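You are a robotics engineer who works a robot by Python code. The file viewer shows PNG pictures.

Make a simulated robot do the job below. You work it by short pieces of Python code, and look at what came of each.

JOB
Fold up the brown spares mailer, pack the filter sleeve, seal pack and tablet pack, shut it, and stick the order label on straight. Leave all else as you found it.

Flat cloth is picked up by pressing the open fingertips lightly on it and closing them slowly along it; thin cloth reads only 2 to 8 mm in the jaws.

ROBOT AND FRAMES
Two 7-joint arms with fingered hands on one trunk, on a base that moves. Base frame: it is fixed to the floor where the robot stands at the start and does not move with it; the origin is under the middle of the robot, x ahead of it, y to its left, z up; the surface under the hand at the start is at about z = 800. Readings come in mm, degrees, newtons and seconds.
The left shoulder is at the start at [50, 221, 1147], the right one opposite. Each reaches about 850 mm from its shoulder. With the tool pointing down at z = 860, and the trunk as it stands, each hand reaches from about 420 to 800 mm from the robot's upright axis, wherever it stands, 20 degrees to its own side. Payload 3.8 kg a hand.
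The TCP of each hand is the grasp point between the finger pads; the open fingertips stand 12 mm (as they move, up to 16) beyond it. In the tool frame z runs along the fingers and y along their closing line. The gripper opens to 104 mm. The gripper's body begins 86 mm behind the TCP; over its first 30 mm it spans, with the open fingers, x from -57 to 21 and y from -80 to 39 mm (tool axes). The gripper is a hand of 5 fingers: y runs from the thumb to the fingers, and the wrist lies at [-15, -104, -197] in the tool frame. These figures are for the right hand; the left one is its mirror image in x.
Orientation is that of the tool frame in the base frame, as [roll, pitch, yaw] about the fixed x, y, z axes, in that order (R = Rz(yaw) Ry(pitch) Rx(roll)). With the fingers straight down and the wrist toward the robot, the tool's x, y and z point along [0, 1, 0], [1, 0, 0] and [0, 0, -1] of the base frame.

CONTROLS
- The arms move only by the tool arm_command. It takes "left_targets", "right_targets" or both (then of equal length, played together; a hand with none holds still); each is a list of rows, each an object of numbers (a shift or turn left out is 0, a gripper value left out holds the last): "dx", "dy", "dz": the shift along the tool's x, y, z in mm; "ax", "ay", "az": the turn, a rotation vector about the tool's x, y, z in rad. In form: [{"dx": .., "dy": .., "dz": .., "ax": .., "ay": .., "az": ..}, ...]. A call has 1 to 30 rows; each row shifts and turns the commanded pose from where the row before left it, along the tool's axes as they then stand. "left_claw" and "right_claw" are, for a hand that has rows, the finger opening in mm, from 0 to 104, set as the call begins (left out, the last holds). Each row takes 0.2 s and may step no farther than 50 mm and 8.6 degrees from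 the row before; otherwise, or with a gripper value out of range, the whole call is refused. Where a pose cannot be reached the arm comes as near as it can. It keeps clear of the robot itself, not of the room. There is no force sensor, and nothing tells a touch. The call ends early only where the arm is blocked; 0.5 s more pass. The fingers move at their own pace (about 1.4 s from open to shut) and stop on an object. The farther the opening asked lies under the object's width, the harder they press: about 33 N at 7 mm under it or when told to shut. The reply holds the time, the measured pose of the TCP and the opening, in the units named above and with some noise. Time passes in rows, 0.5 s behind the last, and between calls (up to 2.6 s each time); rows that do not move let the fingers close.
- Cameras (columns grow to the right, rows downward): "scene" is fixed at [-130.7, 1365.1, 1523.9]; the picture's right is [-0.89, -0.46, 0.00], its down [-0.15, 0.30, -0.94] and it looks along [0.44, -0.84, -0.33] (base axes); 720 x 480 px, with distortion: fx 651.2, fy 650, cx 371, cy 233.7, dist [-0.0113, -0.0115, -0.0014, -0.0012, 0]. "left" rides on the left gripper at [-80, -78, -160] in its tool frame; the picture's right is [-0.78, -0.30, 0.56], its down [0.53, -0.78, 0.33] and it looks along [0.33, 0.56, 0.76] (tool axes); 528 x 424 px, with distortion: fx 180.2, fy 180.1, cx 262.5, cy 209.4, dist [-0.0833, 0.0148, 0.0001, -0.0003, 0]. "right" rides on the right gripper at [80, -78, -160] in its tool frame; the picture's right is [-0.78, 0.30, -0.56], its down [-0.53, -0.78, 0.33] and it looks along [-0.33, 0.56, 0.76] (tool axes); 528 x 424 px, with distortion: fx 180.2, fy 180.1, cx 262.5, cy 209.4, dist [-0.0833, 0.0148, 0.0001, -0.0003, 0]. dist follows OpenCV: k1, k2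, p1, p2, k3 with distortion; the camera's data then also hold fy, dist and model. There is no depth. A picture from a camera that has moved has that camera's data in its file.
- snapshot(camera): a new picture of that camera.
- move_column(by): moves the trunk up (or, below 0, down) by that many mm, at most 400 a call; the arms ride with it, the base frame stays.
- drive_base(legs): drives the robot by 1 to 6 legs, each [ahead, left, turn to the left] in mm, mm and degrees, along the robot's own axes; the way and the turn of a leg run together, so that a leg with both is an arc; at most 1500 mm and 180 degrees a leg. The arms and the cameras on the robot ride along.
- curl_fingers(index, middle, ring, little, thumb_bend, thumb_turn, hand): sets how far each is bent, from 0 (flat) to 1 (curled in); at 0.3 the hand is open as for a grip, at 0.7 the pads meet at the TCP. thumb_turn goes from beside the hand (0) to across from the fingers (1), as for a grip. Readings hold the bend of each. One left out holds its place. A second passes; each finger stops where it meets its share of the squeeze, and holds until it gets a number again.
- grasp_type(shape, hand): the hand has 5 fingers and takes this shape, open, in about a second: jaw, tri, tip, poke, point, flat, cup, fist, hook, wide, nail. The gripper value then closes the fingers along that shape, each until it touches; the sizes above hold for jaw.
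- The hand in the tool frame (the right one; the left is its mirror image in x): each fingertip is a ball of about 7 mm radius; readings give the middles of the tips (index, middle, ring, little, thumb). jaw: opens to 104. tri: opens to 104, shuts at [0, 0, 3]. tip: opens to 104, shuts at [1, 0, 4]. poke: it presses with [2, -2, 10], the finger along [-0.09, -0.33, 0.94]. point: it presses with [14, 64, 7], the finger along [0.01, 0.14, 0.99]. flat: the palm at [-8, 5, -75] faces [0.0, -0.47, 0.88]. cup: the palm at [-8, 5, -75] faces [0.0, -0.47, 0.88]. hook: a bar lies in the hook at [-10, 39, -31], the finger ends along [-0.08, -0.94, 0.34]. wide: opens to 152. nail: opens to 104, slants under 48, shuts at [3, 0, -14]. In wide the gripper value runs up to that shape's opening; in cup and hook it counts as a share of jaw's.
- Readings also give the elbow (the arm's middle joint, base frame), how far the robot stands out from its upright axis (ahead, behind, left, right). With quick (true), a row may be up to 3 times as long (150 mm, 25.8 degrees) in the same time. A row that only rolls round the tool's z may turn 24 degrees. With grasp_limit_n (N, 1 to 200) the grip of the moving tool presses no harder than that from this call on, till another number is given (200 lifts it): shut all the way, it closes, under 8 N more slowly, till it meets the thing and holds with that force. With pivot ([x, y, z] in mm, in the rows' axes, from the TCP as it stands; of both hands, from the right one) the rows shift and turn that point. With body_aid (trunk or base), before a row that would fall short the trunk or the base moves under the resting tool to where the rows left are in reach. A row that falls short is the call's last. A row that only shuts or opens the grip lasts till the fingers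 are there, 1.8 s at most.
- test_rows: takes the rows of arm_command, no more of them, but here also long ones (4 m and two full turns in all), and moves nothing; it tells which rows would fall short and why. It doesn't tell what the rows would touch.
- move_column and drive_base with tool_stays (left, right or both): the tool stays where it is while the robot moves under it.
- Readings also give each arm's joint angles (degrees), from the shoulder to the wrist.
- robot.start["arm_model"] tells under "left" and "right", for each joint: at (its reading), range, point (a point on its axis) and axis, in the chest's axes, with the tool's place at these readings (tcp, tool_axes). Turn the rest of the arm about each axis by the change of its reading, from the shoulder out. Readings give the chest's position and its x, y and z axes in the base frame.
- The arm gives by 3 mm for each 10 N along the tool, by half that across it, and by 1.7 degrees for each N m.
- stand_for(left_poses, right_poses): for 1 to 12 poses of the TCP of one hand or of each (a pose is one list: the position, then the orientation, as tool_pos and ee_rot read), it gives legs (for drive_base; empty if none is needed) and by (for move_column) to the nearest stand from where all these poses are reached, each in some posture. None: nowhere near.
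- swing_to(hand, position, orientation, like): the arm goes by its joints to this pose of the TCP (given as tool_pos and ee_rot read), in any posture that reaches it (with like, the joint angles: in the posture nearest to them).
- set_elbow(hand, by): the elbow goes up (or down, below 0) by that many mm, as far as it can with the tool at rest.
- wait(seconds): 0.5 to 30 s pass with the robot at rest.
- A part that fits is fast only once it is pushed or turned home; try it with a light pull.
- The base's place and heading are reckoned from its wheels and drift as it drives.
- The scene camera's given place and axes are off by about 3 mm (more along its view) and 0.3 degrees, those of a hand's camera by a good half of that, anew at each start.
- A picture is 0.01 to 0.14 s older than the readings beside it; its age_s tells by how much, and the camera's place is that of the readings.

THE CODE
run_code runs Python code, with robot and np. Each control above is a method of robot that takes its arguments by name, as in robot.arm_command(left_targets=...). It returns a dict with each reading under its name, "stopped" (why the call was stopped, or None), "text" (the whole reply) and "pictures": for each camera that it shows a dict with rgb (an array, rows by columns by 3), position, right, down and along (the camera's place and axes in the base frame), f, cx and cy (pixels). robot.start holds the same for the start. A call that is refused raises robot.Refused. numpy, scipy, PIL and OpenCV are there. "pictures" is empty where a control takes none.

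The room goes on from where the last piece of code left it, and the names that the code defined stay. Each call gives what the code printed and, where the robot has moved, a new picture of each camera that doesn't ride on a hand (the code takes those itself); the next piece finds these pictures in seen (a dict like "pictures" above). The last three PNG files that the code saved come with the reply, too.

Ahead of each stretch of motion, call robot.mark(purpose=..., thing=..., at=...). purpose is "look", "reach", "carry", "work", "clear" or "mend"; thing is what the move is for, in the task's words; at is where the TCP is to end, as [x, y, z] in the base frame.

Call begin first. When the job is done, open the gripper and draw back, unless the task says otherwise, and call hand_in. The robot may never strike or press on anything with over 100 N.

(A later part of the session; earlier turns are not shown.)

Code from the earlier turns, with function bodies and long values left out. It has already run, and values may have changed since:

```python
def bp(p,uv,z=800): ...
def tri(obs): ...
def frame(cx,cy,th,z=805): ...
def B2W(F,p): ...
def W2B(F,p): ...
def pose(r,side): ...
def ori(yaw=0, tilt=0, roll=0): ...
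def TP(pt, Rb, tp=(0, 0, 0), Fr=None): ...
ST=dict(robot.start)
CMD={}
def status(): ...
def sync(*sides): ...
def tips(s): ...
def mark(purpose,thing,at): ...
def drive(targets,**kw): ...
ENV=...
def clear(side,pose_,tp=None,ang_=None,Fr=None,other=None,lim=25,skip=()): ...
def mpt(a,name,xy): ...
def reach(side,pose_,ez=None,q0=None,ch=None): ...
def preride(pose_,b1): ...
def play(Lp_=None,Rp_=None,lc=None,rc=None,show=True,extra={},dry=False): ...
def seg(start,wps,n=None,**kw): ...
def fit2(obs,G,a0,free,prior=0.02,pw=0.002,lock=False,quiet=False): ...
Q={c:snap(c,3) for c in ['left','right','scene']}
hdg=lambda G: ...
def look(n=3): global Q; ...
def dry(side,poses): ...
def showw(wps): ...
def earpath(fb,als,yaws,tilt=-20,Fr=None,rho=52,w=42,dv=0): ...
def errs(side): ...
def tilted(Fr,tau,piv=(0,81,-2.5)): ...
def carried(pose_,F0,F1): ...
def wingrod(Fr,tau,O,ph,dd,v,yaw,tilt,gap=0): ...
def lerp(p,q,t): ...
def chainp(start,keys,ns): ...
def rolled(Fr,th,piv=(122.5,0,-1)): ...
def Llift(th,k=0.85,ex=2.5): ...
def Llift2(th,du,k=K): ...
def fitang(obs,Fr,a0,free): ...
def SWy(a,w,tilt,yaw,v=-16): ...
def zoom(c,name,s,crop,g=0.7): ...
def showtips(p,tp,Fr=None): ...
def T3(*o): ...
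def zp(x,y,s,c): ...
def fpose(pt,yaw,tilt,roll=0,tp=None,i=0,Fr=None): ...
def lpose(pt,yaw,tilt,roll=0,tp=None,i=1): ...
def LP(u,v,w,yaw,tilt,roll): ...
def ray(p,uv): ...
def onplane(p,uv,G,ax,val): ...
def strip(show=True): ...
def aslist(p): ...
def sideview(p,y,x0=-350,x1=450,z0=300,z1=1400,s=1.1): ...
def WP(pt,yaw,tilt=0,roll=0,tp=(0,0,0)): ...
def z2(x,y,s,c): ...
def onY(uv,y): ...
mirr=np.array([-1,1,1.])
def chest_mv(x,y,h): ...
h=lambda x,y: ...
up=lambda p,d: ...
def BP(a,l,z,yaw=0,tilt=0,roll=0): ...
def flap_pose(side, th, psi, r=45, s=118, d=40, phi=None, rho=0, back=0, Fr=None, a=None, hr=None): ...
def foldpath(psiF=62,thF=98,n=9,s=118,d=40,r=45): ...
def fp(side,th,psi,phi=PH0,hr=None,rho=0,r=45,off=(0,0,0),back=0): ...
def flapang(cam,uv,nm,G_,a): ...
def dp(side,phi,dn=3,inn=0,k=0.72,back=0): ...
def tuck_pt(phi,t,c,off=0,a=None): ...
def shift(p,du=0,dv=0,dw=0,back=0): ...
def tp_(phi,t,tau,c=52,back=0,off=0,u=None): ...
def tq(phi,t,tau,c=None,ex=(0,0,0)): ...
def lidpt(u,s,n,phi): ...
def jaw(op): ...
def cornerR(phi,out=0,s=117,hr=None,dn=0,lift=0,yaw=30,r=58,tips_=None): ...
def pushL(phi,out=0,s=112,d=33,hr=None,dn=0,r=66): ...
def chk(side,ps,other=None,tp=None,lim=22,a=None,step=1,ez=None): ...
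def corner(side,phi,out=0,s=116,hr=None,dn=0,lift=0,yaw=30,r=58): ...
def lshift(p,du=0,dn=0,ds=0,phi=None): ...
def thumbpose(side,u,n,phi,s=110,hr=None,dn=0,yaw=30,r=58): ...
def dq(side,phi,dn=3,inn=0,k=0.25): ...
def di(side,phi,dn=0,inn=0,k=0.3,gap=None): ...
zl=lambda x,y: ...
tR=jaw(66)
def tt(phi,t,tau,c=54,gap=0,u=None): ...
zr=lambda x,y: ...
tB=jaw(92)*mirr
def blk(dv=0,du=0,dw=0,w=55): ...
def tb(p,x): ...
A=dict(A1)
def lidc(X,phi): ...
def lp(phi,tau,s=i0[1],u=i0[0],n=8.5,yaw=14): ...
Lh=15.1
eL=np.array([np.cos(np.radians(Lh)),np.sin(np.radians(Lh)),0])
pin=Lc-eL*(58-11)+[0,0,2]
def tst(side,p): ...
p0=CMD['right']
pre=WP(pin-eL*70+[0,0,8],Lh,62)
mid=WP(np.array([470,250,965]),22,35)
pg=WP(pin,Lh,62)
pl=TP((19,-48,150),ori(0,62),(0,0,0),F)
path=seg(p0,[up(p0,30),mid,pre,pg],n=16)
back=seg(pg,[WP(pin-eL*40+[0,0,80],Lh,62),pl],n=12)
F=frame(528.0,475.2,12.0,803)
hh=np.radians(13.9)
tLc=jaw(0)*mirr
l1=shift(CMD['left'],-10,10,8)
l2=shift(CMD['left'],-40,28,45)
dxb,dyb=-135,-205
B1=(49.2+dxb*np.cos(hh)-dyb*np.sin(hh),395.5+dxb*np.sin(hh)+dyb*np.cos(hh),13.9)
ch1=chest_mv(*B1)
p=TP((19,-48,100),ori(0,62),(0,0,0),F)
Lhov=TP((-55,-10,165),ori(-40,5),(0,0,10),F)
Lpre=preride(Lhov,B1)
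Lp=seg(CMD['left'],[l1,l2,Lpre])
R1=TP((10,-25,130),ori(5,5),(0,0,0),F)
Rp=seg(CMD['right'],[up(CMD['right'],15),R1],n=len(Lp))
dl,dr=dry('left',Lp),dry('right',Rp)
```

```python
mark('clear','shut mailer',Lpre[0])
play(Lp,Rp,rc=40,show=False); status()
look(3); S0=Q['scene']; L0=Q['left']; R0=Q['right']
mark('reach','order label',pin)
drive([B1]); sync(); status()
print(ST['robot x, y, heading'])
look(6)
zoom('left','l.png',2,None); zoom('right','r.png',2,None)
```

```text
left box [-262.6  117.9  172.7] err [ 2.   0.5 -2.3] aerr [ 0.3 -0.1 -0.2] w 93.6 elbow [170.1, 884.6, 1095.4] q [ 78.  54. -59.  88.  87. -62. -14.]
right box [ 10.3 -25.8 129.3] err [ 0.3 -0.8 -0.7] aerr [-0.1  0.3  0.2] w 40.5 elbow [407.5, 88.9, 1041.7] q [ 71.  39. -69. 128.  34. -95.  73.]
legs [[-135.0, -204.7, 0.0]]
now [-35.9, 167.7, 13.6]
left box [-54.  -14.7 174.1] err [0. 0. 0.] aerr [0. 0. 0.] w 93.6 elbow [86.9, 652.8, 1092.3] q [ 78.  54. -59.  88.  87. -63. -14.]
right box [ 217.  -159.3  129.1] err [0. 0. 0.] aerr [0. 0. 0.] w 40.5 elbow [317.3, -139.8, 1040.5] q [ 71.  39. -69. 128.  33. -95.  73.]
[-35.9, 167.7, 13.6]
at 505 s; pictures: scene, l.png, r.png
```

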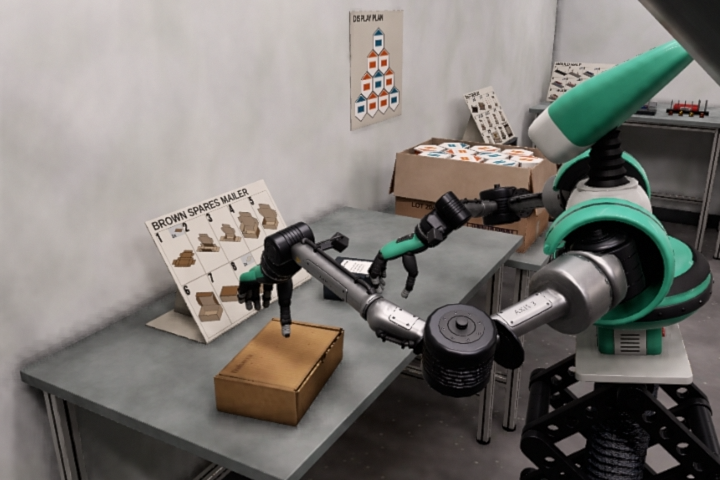

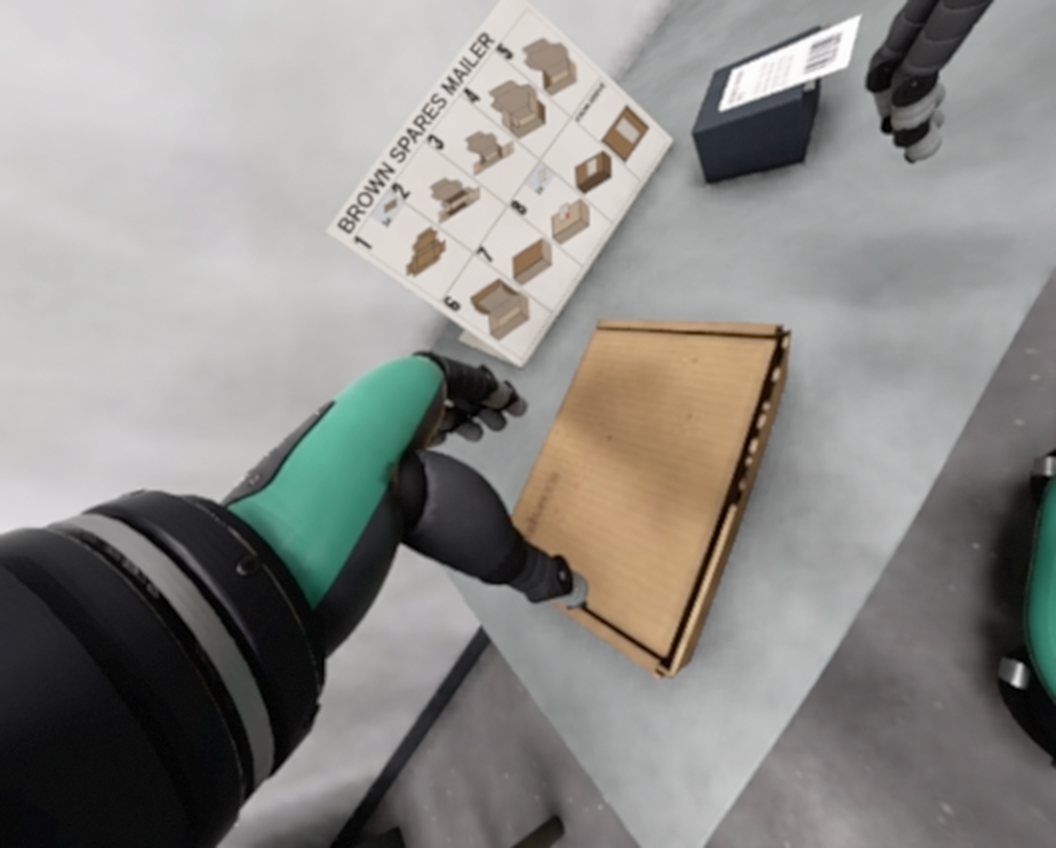

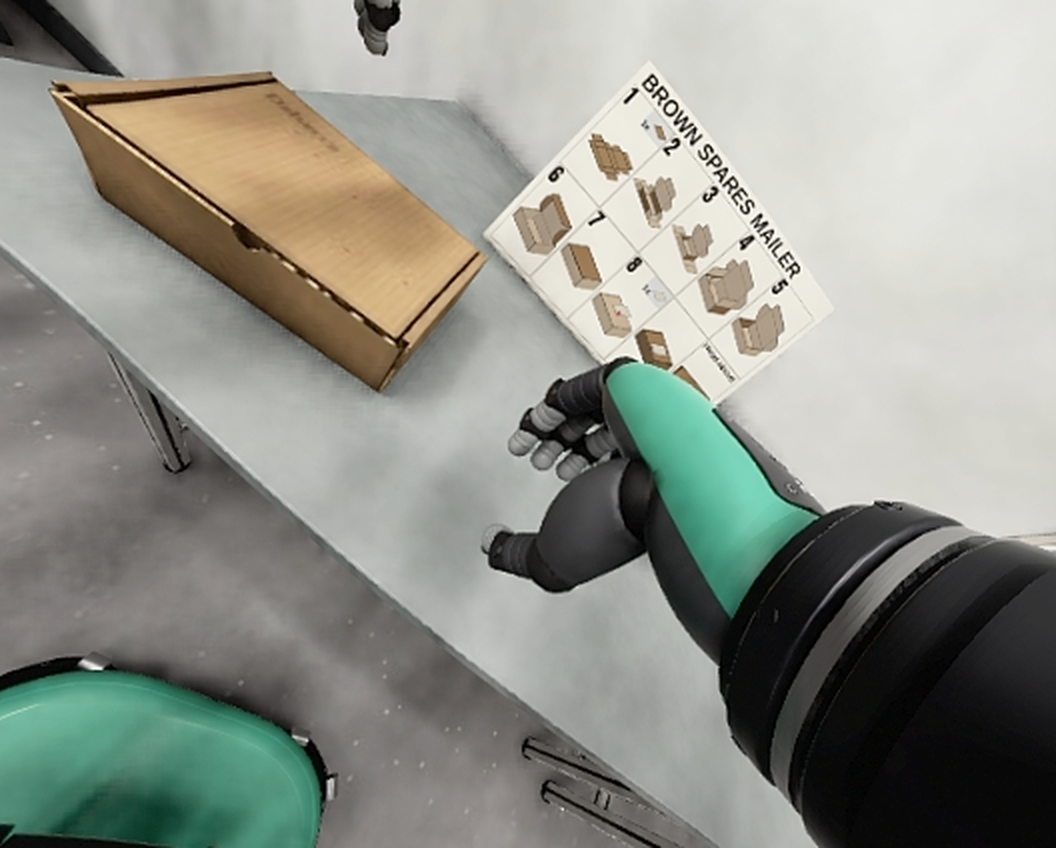

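```python
look(16)
L_,R_,S_=Q['left'],Q['right'],Q['scene']
c1=(335,0,445,100); c2=(245,150,405,350); c3=(15,25,255,205)
zoom('left','l.png',10,c1,0.7); zoom('left','l2.png',5,c2,0.8); zoom('right','r.png',5,c3,0.8)
```

```text
at 505 s; pictures: l.png, l2.png, r.png
```

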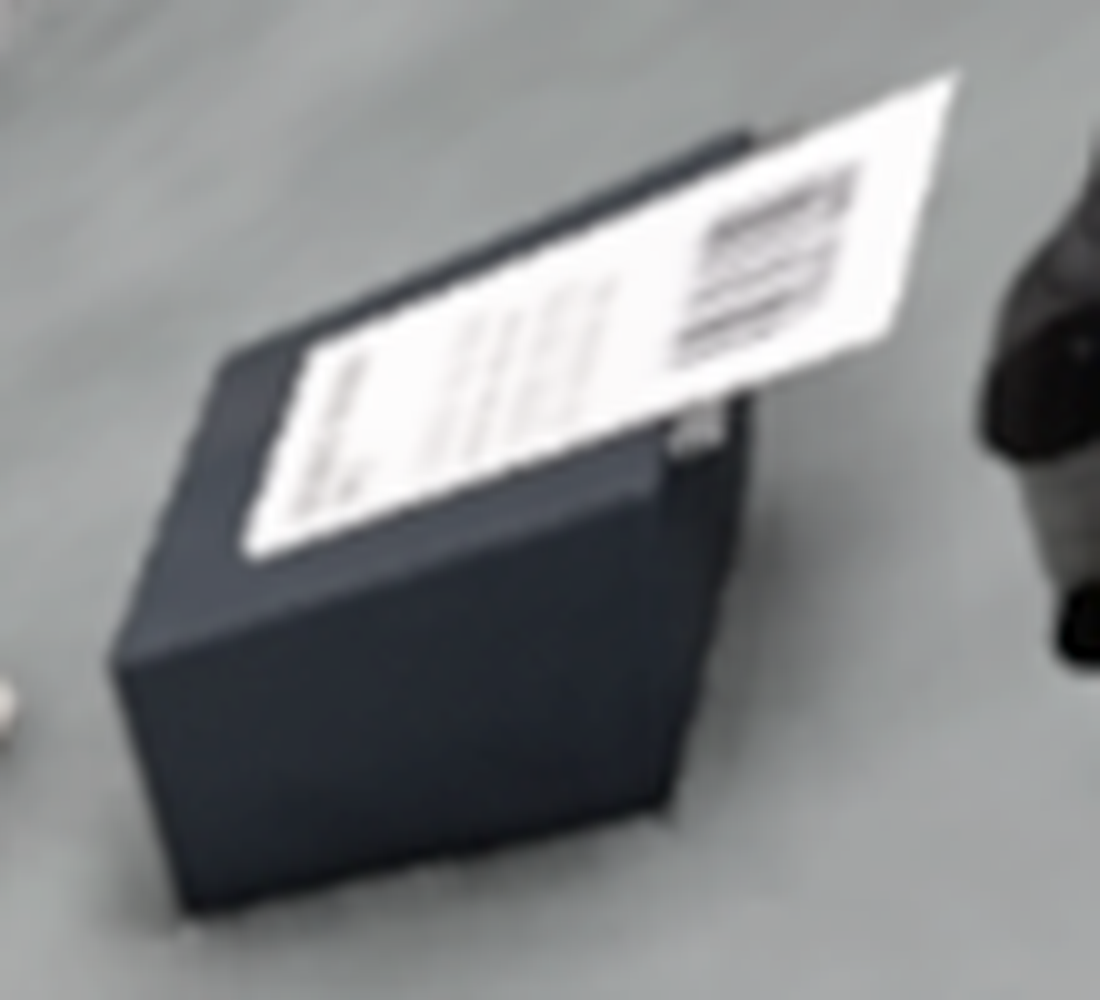

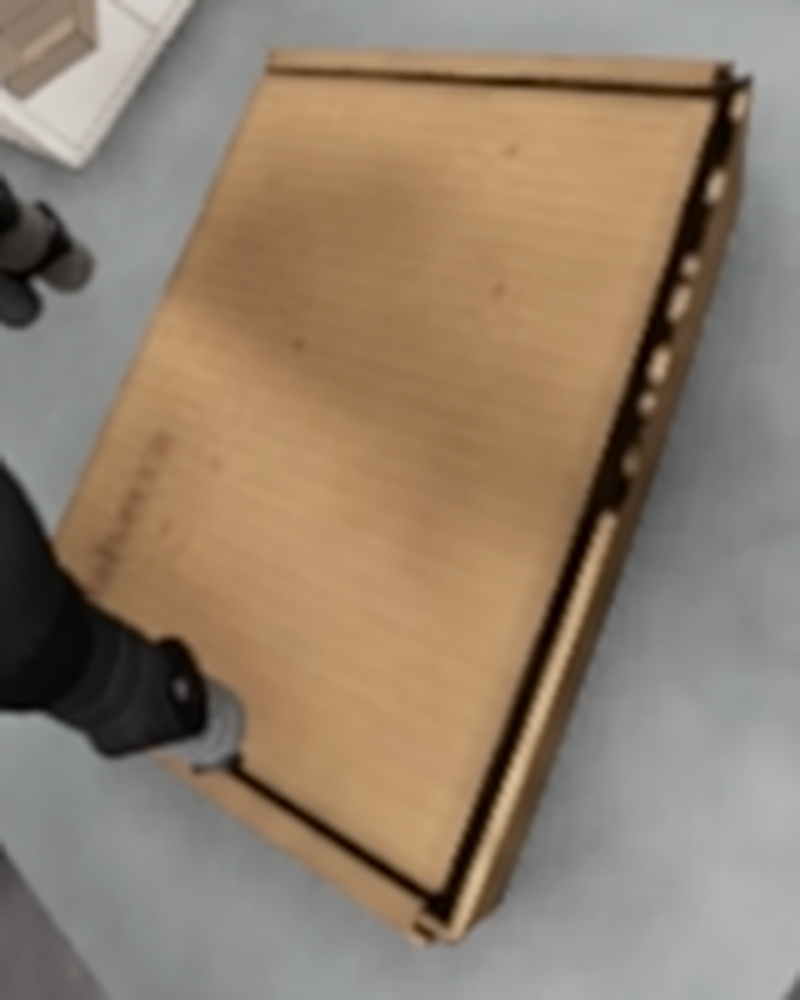

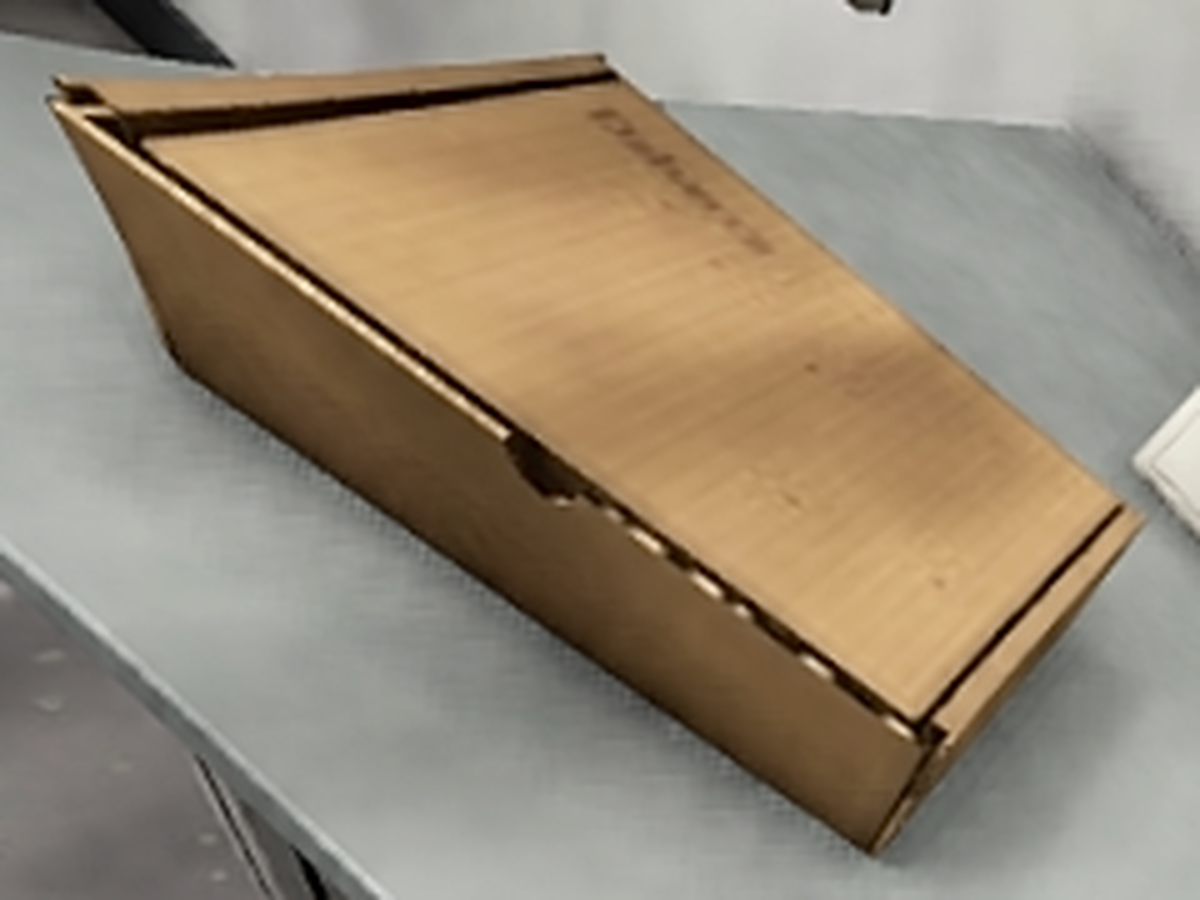

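```python
ob=[(L_,z2(452,937,5,c2),'f',(-120,73.5)),(L_,z2(748,80,5,c2),'f',(120,73.5)),(L_,z2(437,893,5,c2),'lid',(-111,152)),(L_,z2(712,98,5,c2),'lid',(111,152)),(L_,z2(266,75,5,c2),'lid',(111,0)),
(R_,z2(52,98,5,c3),'f',(-120,73.5)),(R_,z2(922,742,5,c3),'f',(120,73.5)),(R_,z2(172,358,5,c3),'base',(-123,-80,-1.5)),(R_,z2(875,855,5,c3),'base',(123,-80,-1.5)),
(R_,z2(143,141,5,c3),'lid',(-111,152)),(R_,z2(912,718,5,c3),'lid',(111,152)),(R_,z2(620,80,5,c3),'lid',(-111,0)),(R_,z2(1118,506,5,c3),'lid',(111,0))]
F1,A1=fit2(ob,F,A,['lid','b','f'],lock=True); print(hdg(F1))
F2,A2=fit2(ob,F,A,['lid','b','f']); print(hdg(F2))
print(mpt(A1,'lid',(0,0)),mpt(A1,'lid',(0,152)))
lab={'FL':(243,555),'FR':(312,348),'NR':(960,68),'NL':(890,335)}
for z in (875,877.5,880):
    X={k:bp(L_,z2(*v,10,c1),z)[0] for k,v in lab.items()}
    print(z,{k:np.round(v[:2],1) for k,v in X.items()},'len',np.linalg.norm(X['FL']-X['NL']).round(1),np.linalg.norm(X['FR']-X['NR']).round(1),'wid',np.linalg.norm(X['FL']-X['FR']).round(1),np.linalg.norm(X['NL']-X['NR']).round(1),'hd',np.degrees(np.arctan2(*(X['FL']-X['NL'])[1::-1])).round(1),np.degrees(np.arctan2(*(X['FR']-X['NR'])[1::-1])).round(1))
for k,v,z in (('bFL',(188,918),800.5),('bNL',(672,803),800.5),('tFL',(110,662),876),('tNL',(655,490),876),('tFR',(228,355),876),('tNR',(750,125),876),('bar',(725,440),875)):
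    print(k,bp(L_,z2(*v,10,c1),z)[0])
zoom('left','l.png',12,(280,35,340,115),1.0)
```

```text
O [526.7 476.8 803. ] rot [ 0.  -0.   1.3] {'lid': 86.7, 'b': 94.4, 'f': 83.9} res [-0.9  0.1 -0.2 -1.2 -0.  -2.1 -0.2  1.2  0.5  0.  -0.9 -1.1  1.3  0.9  1.3  1.9 -0.2  0.6 -0.6 -0.2  0.  -0.1  0.1  0.3 -0.4 -0.9]
13.308299643411546
O [526.9 477.1 802.6] rot [ 0.2 -0.4  1.3] {'lid': 86.7, 'b': 94.1, 'f': 84.1} res [-0.8  0.1 -0.2 -0.7 -0.1 -2.  -0.2  1.4  0.4  0.1 -0.7 -0.4  1.   1.2  1.5  2.2 -0.4  0.7 -0.6 -0.2 -0.1 -0.1  0.   0.1 -0.4 -0.9]
13.31811145043626
[ 0.  72.9 73.3] [  0.  -79.1  70.5]
875 {'FL': array([661.7,  83.8]), 'FR': array([683.8,   9.1]), 'NR': array([570.7, -20. ]), 'NL': array([549.5,  56. ])} len 115.6 116.8 wid 77.9 78.9 hd 13.9 14.5
877.5 {'FL': array([658.9,  87.9]), 'FR': array([680.8,  14. ]), 'NR': array([568.8, -14.9]), 'NL': array([547.9,  60.4])} len 114.4 115.6 wid 77.1 78.1 hd 13.9 14.5
880 {'FL': array([656.2,  92. ]), 'FR': array([677.8,  18.8]), 'NR': array([567. ,  -9.8]), 'NL': array([546.2,  64.7])} len 113.3 114.4 wid 76.4 77.4 hd 13.9 14.5
bFL [680.7 109.5 800.5]
bNL [578.6  78.8 800.5]
tFL [676.9 115.8 876. ]
tNL [574.  89. 876.]
tFR [707.5   4.3 876. ]
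tNR [606.9 -24.1 876. ]
bar [567.5  76.3 875. ]
at 505 s; pictures: l.png
```

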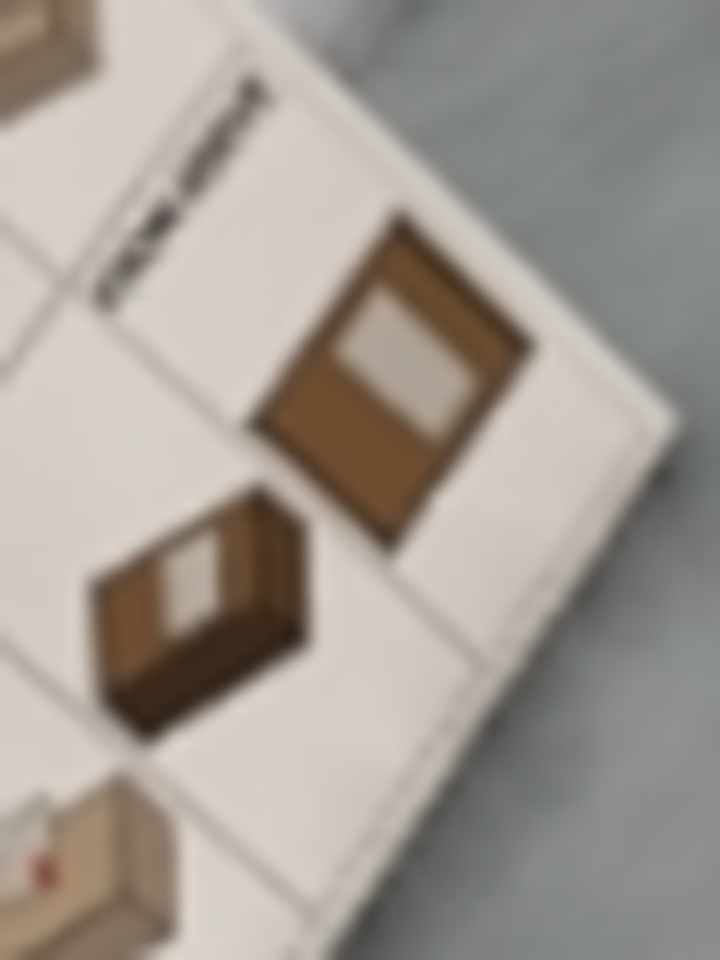

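```python
import cv2
for nm,bx,lb in (('left',[(248,425),(400,208),(537,347),(392,555)],[(333,352),(382,286),(478,380),(433,442)]),('scene',[(450,243),(603,153),(673,300),(523,393)],[(527,223),(573,198),(623,313),(578,340)])):
    Hm=cv2.getPerspectiveTransform(np.float32(bx),np.float32([(-123,80),(123,80),(123,-80),(-123,-80)]))
    o=cv2.perspectiveTransform(np.float32([lb]),Hm)[0]; print(nm,np.round(o,1).tolist(),o.mean(0))
F=frame(526.7,476.8,13.3,803); A=dict(A1); A.update(t=85)
Lc=np.array([615,34,876.0]); Lh=14.8
eL=np.array([np.cos(np.radians(Lh)),np.sin(np.radians(Lh)),0]); lL=np.array([-eL[1],eL[0],0])
pin=Lc-eL*(58-11)+[0,0,2]
ENV['disp']=(np.array([643.,42,838]),(54,58,38),Lh); ENV['label']=(Lc.copy(),(58,38,1),Lh)
print(CMD['right'][0], pin)
Rl=WP(pin-eL*75+lL*20+[0,0,42],Lh,52)
mid=WP(np.array([492,130,935]),Lh+2,27)
Rp=seg(CMD['right'],[mid,Rl]); print(len(Rp))
pre=WP(pin-eL*40+[0,0,6],Lh,62); pg=WP(pin,Lh,62)
print(dry('right',Rp+seg(Rl,[pre,pg],n=6)))
t40=jaw(40)
chk('right',Rp+seg(Rl,[pre,pg],n=6),tp=t40,a=A,lim=40)
```

```text
left [[-18.5, 57.79999923706055], [58.599998474121094, 55.900001525878906], [59.0, -54.5], [-15.100000381469727, -53.20000076293945]] [21.   1.5]
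scene [[-16.0, 58.900001525878906], [57.099998474121094, 57.099998474121094], [50.599998474121094, -64.9000015258789], [-22.799999237060547, -64.19999694824219]] [17.2 -3.3]
[417.3 229.8 932.1] [569.6  22.  878. ]
9
every row is in reach
1 [ 230. -157.  129.] [ 70  42 -69 130  31 -92  72] 0 el [ 567. -358.  239.] 
2 [ 260. -144.  130.] [ 68  50 -69 133  25 -85  72] 0 el [ 596. -383.  244.] 
3 [ 290. -131.  131.] [ 66  57 -69 135  19 -78  73] 0 el [ 621. -410.  252.] 
4 [ 319. -118.  132.] [ 63  64 -70 136  13 -70  76] 0 el [ 642. -438.  261.] 
5 [ 346. -117.  130.] [ 59  71 -70 138   2 -63  82] 0 el [ 658. -468.  271.] 
6 [ 371. -123.  126.] [ 55  77 -72 139 -11 -59  91] 0 el [ 670. -496.  284.] 
7 [ 397. -129.  122.] [ 51  82 -74 139 -26 -57 102] 0 el [ 677. -518.  297.] 
8 [ 422. -135.  119.] [ 47  86 -77 138 -42 -57 114] 0 el [ 681. -534.  307.] 
9 [ 434. -138.  117.] [ 46  88 -78 136 -49 -58 120] 0 el [ 682. -539.  311.] 
10 [ 438. -132.  111.] [ 45  86 -79 133 -53 -59 122] 0 el [ 681. -535.  304.] 
11 [ 444. -120.   98.] [ 44  83 -80 128 -59 -60 127] 0 el [ 677. -526.  289.] 
12 [ 451. -107.   86.] [ 43  79 -81 122 -65 -62 131] 0 el [ 672. -517.  274.] label:middle 30,index 30,ring 34
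13 [453. -91.  79.] [ 44  76 -80 117 -67 -61 133] 0 el [ 668. -507.  263.] disp:middle 37,index 37 | label:middle 20,index 20,ring 23
14 [453. -72.  76.] [ 45  73 -80 114 -66 -59 133] 0 el [ 663. -498.  254.] disp:middle 23,index 23,ring 26 | label:thumb 16,middle 18,index 18 | table:wrist 37
15 [452. -63.  75.] [ 46  72 -79 112 -66 -58 133] 0 el [ 660. -493.  250.] disp:middle 18,index 18,ring 21 | label:thumb 16,middle 16,index 16 | table:wrist 34,thumb 40
at 505 s; pictures: scene
```

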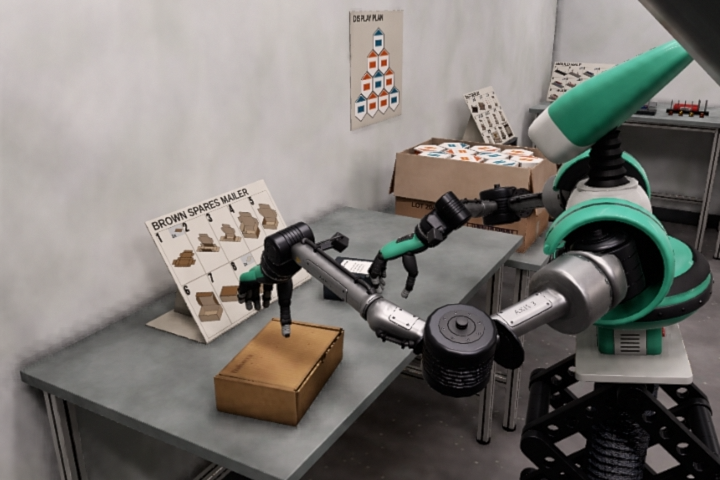

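```python
mark('reach','order label',pin)
play(None,Rp,show=False); status()
look(10); R_=Q['right']; Ra=R_
zoom('right','r.png',2,None); zoom('right','r2.png',7,(200,150,360,290),0.7); zoom('left','l.png',6,(335,0,528,130),0.7)
```

```text
left box [-54.5 -11.1 173.2] err [-2.   1.5 -0.9] aerr [0. 0. 0.] w 93.6 elbow [86.9, 652.8, 1092.3] q [ 78.  54. -59.  88.  87. -63. -14.]
right box [ 436.5 -137.6  115.8] err [ 2.1  0.8 -1.2] aerr [-0.3 -0.1  0.3] w 40.5 elbow [157.3, -310.4, 1114.8] q [ 40.  88. -73. 136. -49. -57. 120.]
at 508 s; pictures: scene, r.png, r2.png, l.png
```

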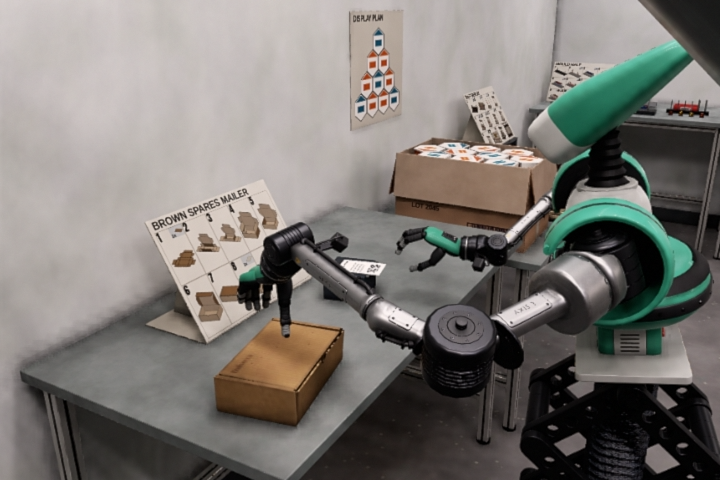

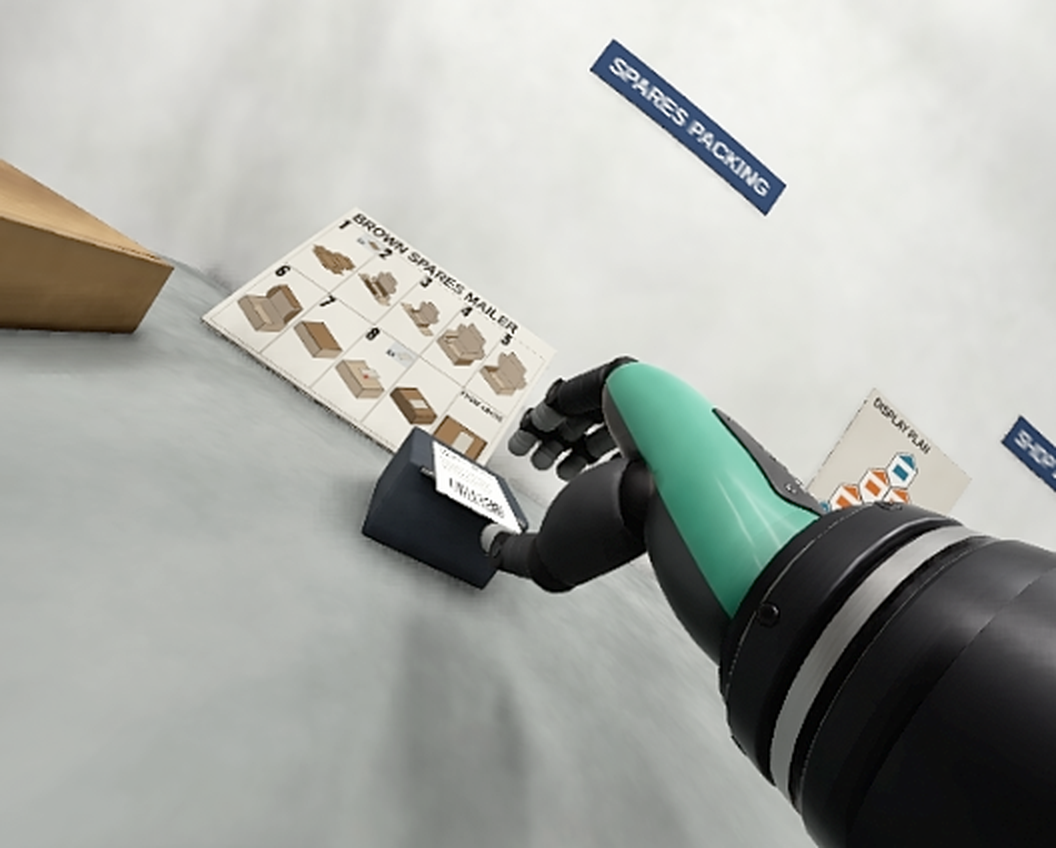

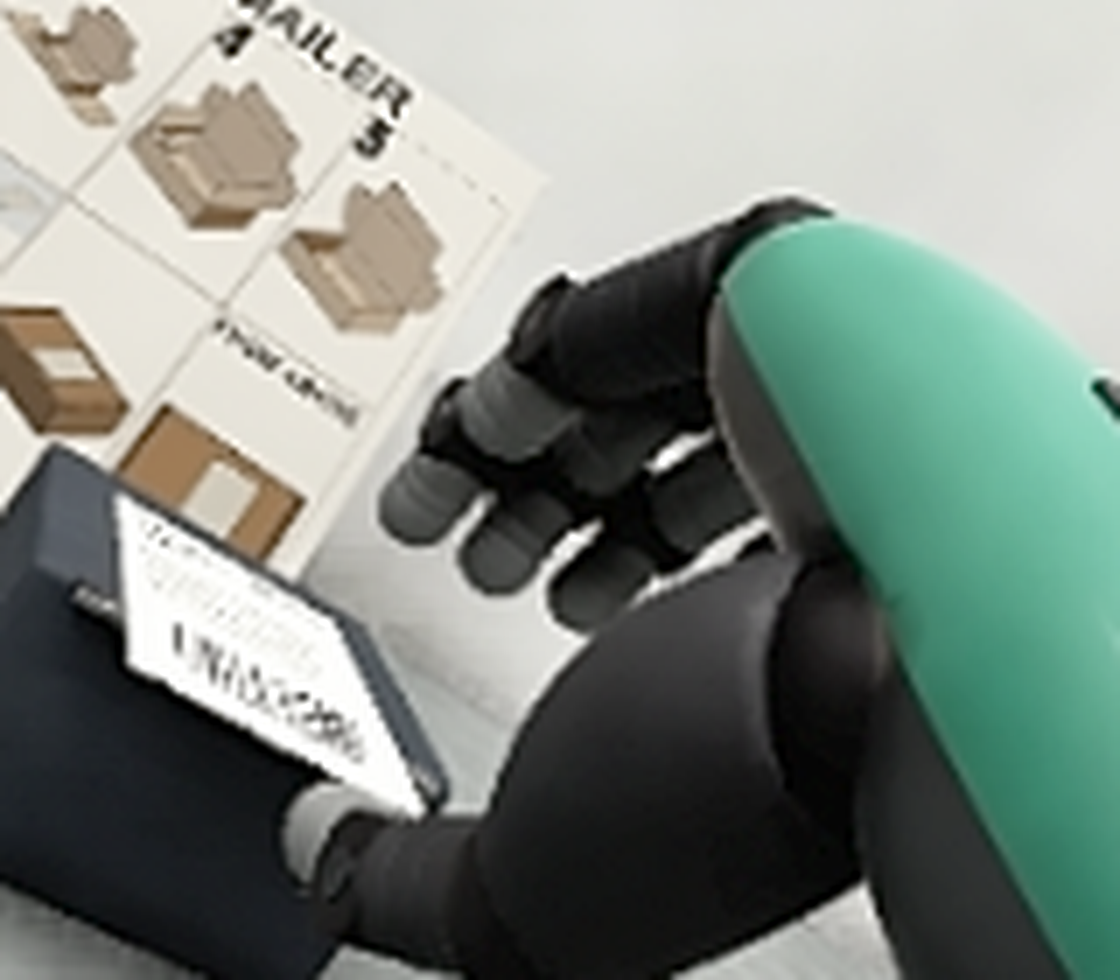

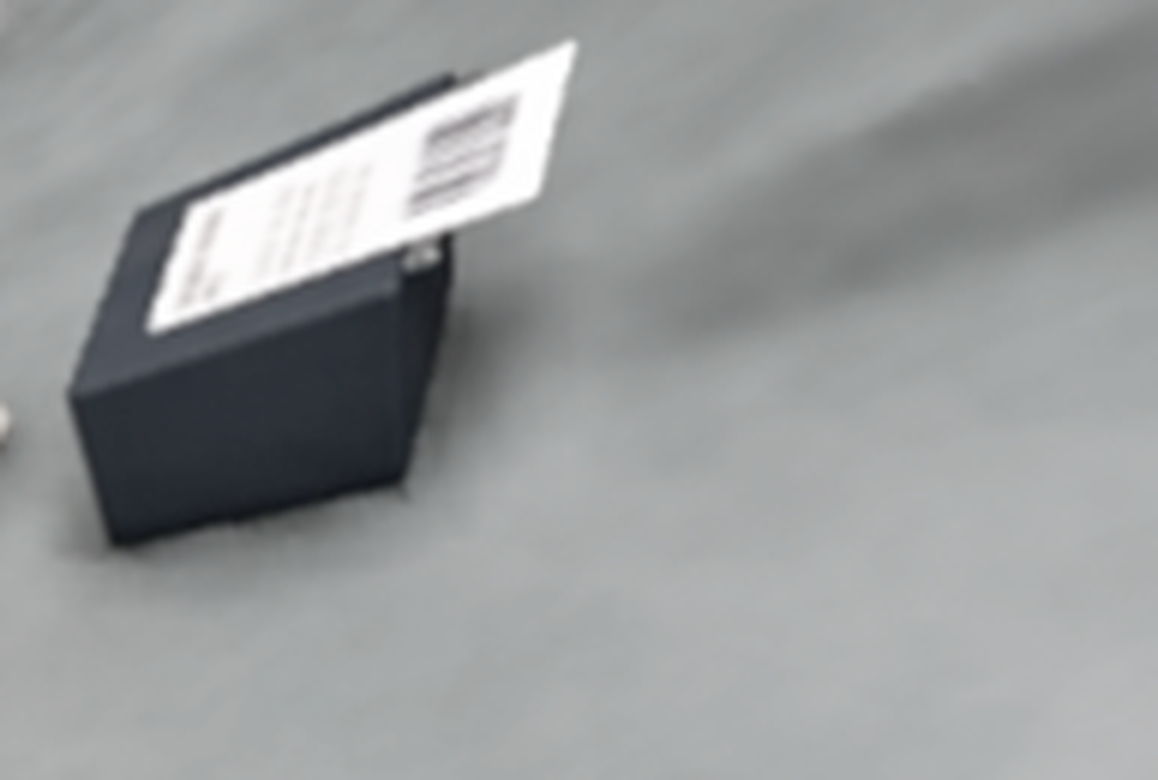

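```python
c4=(200,150,360,290)
rl={'FL':(112,490),'FR':(338,628),'NR':(428,818),'NL':(127,664)}
X={}
for k in rl:
    X[k],e=tri([(R_,z2(*rl[k],7,c4)),(L_,z2(*lab[k],10,c1))]); print(k,X[k],np.round(e,1).tolist())
print('len',np.linalg.norm(X['FL']-X['NL']).round(1),np.linalg.norm(X['FR']-X['NR']).round(1),'wid',np.linalg.norm(X['FL']-X['FR']).round(1),np.linalg.norm(X['NL']-X['NR']).round(1),'hd',np.degrees(np.arctan2(*(X['FL']-X['NL'])[1::-1])).round(1),np.degrees(np.arctan2(*(X['FR']-X['NR'])[1::-1])).round(1))
for k,a_,b_ in (('tFL',(57,442),(110,662)),('tNL',(30,563),(655,490)),('tNR',(447,795),(750,125)),('bar',(72,597),(722,447))):
    x,e=tri([(R_,z2(*a_,7,c4)),(L_,z2(*b_,10,c1))]); print(k,x,np.round(e,1).tolist(), (x-X['NL'])@eL)
for z in (874,876,878):
    Y={k:bp(R_,z2(*v,7,c4),z)[0] for k,v in rl.items()}
    print(z,{k:np.round(v[:2],1) for k,v in Y.items()},np.linalg.norm(Y['FL']-Y['NL']).round(1),np.linalg.norm(Y['NL']-Y['NR']).round(1))
zoom('right','r2.png',12,(175,195,275,300),0.55)
```

```text
FL [659.   87.8 876.2] [[0.5, -0.3], [0.1, 0.5]]
FR [683.   10.5 874.7] [[0.3, -0.2], [0.1, 0.4]]
NR [569.6 -17.1 875.8] [[0.3, -0.2], [-0.0, 0.4]]
NL [549.7  55.2 874. ] [[0.3, -0.2], [0.0, 0.3]]
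len 114.1 116.7 wid 80.9 75.1 hd 16.6 13.7
tFL [680.2 111.7 873. ] [[0.1, -0.1], [0.0, 0.1]] 140.5210684360726
tNL [575.8  84.9 872.2] [[0.7, -0.4], [0.1, 0.7]] 32.77349192205501
tNR [608.6 -28.2 872.3] [[0.8, -0.5], [-0.0, 1.0]] 35.61538169084182
bar [569.3  73.3 872.1] [[-0.0, 0.0], [-0.0, -0.0]] 23.583441572343272
874 {'FL': array([664.2,  88.7]), 'FR': array([682.5,  10.8]), 'NR': array([573.7, -18. ]), 'NL': array([548.1,  55.4])} 120.7 77.8
876 {'FL': array([655.6,  87.8]), 'FR': array([673.4,  11.8]), 'NR': array([567.3, -16.3]), 'NL': array([542.3,  55.3])} 117.8 75.9
878 {'FL': array([646.9,  87. ]), 'FR': array([664.3,  12.8]), 'NR': array([560.8, -14.6]), 'NL': array([536.4,  55.3])} 114.9 74.0
at 508 s; pictures: r2.png
```

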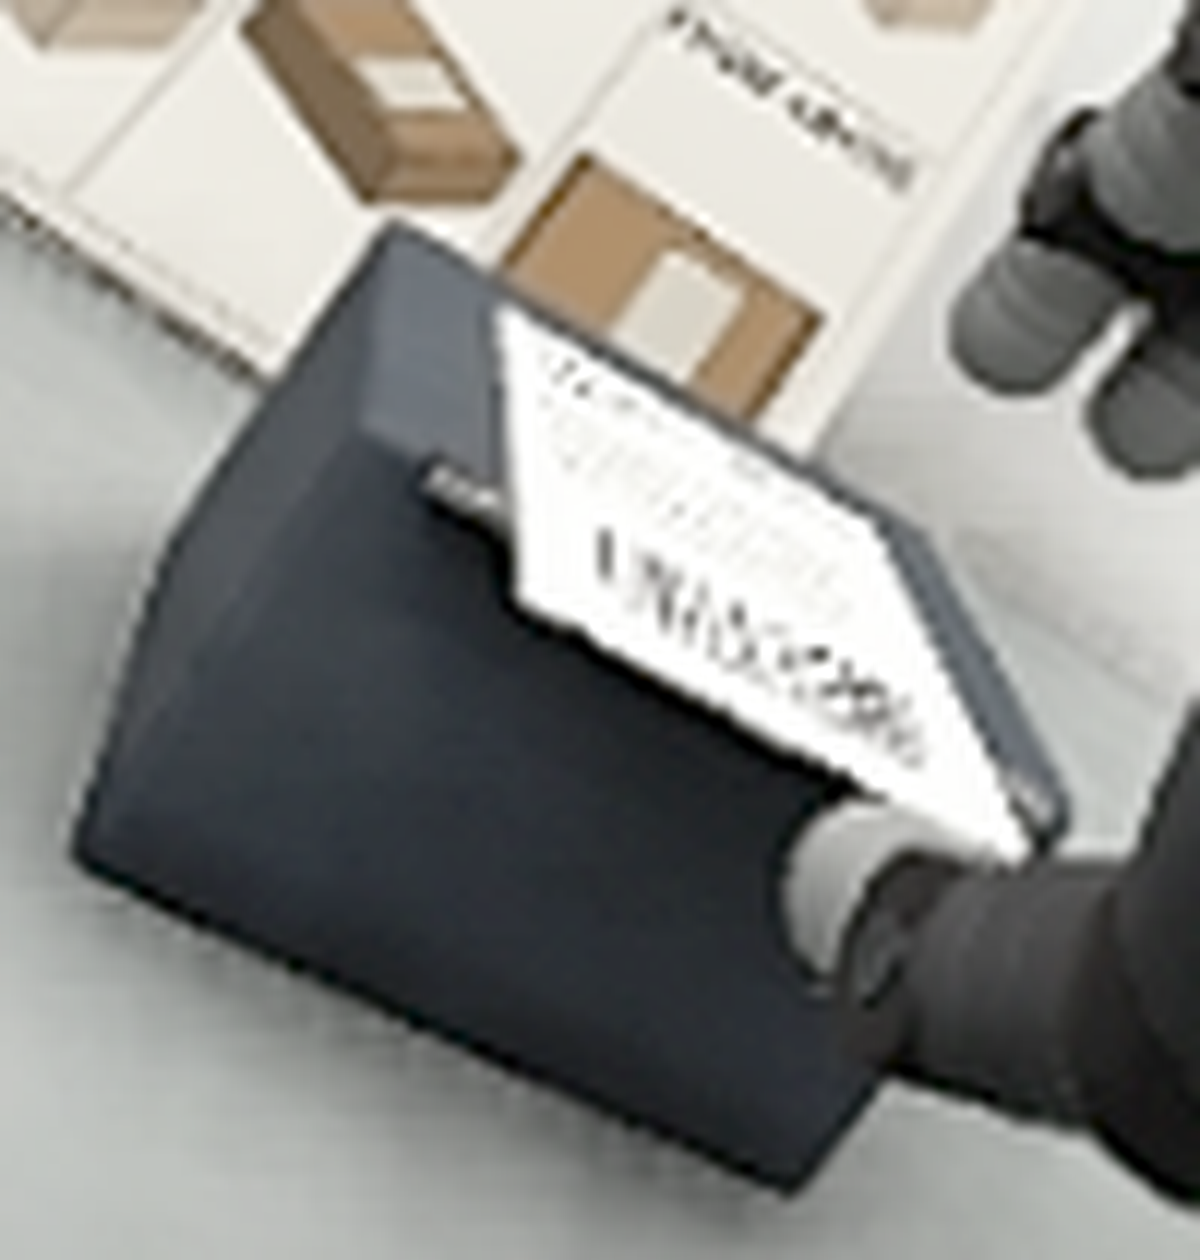

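```python
Lh=15.2; eL=np.array([np.cos(np.radians(Lh)),np.sin(np.radians(Lh)),0]); lL=np.array([-eL[1],eL[0],0])
Ne=np.array([559.6,19.0,875.0]); Lc=Ne+eL*58
ENV['disp']=(np.array([643.,42,836.5]),(54,58,36),Lh); ENV['label']=(Lc.copy(),(58,38,0.5),Lh)
TAU=65
pin=Ne+eL*11.5+[0,0,1.75]+lL*2
pre=WP(pin-eL*38+[0,0,7],Lh,TAU-2); pg=WP(pin,Lh,TAU)
Rp=seg(CMD['right'],[pre,pg],n=7)
d_=dry('right',Rp); print(d_)
chk('right',Rp,tp=t40,a=A,lim=40)
print(clear('right',pg,jaw(0),A,F,lim=40))
```

```text
every row is in reach
1 [ 437. -133.  112.] [ 39  86 -73 134 -53 -59 122] 0 el [ 680. -535.  307.] 
2 [ 442. -122.  102.] [ 38  83 -74 129 -59 -60 126] 0 el [ 678. -528.  293.] 
3 [ 447. -112.   92.] [ 38  80 -75 124 -64 -61 129] 0 el [ 674. -521.  279.] label:middle 39,index 39
4 [ 451. -101.   82.] [ 38  77 -75 119 -69 -62 133] 0 el [ 669. -514.  265.] label:middle 27,index 27,ring 30
5 [452. -86.  78.] [ 38  74 -75 115 -70 -61 134] 0 el [ 664. -506.  254.] disp:middle 36,index 36,ring 40 | label:middle 21,index 21,thumb 22 | table:wrist 35
6 [451. -70.  75.] [ 39  72 -75 112 -71 -60 135] 0 el [ 659. -498.  244.] disp:middle 25,index 25,ring 28 | label:thumb 16,middle 19,index 19 | table:wrist 25,flange 35,thumb 39
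7 [451. -62.  74.] [ 40  70 -74 110 -72 -60 135] 0 el [ 656. -493.  240.] disp:middle 21,index 21,thumb 23 | label:thumb 17,middle 17,index 17 | table:wrist 21,flange 32,thumb 37
disp:index 10,middle 10,ring 14 | label:thumb -1,index -1,middle -1 | table:wrist 21,flange 32
at 508 s; pictures: scene
```

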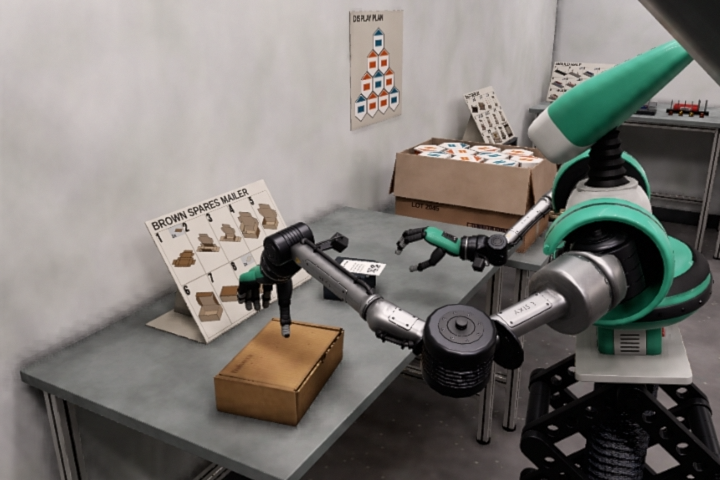

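```python
play(None,Rp,rc=32,show=False); status()
look(8); R_=Q['right']; Rb=R_
print('TCP rel', (pose(ST,'right')[0]-Ne)@np.array([eL,lL,[0,0,1]]).T)
print((B2W(F,tips('right'))-Ne)@np.array([eL,lL,[0,0,1]]).T if False else [np.round((B2W(F,x)-Ne)@np.array([eL,lL,[0,0,1]]).T,1) for x in tips('right')])
zoom('right','r.png',8,(180,180,330,310),0.6); zoom('left','l.png',7,(335,0,500,110),0.7); zoom('scene','s.png',7,(320,230,500,320),0.8)
```

```text
left box [-54.5 -11.1 173.1] err [-2.   1.5 -1. ] aerr [-0.1 -0.1 -0. ] w 93.6 elbow [87.3, 656.1, 1090.1] q [ 78.  54. -59.  88.  87. -63. -14.]
right box [452.1 -59.5  74.5] err [1.4 2.4 0.8] aerr [-0.3 -0.3 -0.1] w 32.3 elbow [202.2, -275.5, 1045.9] q [ 44.  71. -78. 110. -70. -60. 135.]
TCP rel [13.8  0.5  2.5]
[array([26.9,  6.5, 21.7]), array([ 28.3, -10.2,  22.5]), array([ 23.8, -26.9,  22.9]), array([ 14.1, -42.5,  31.1]), array([  6.9,   0.3, -19.9])]
at 510 s; pictures: scene, r.png, l.png, s.png
```

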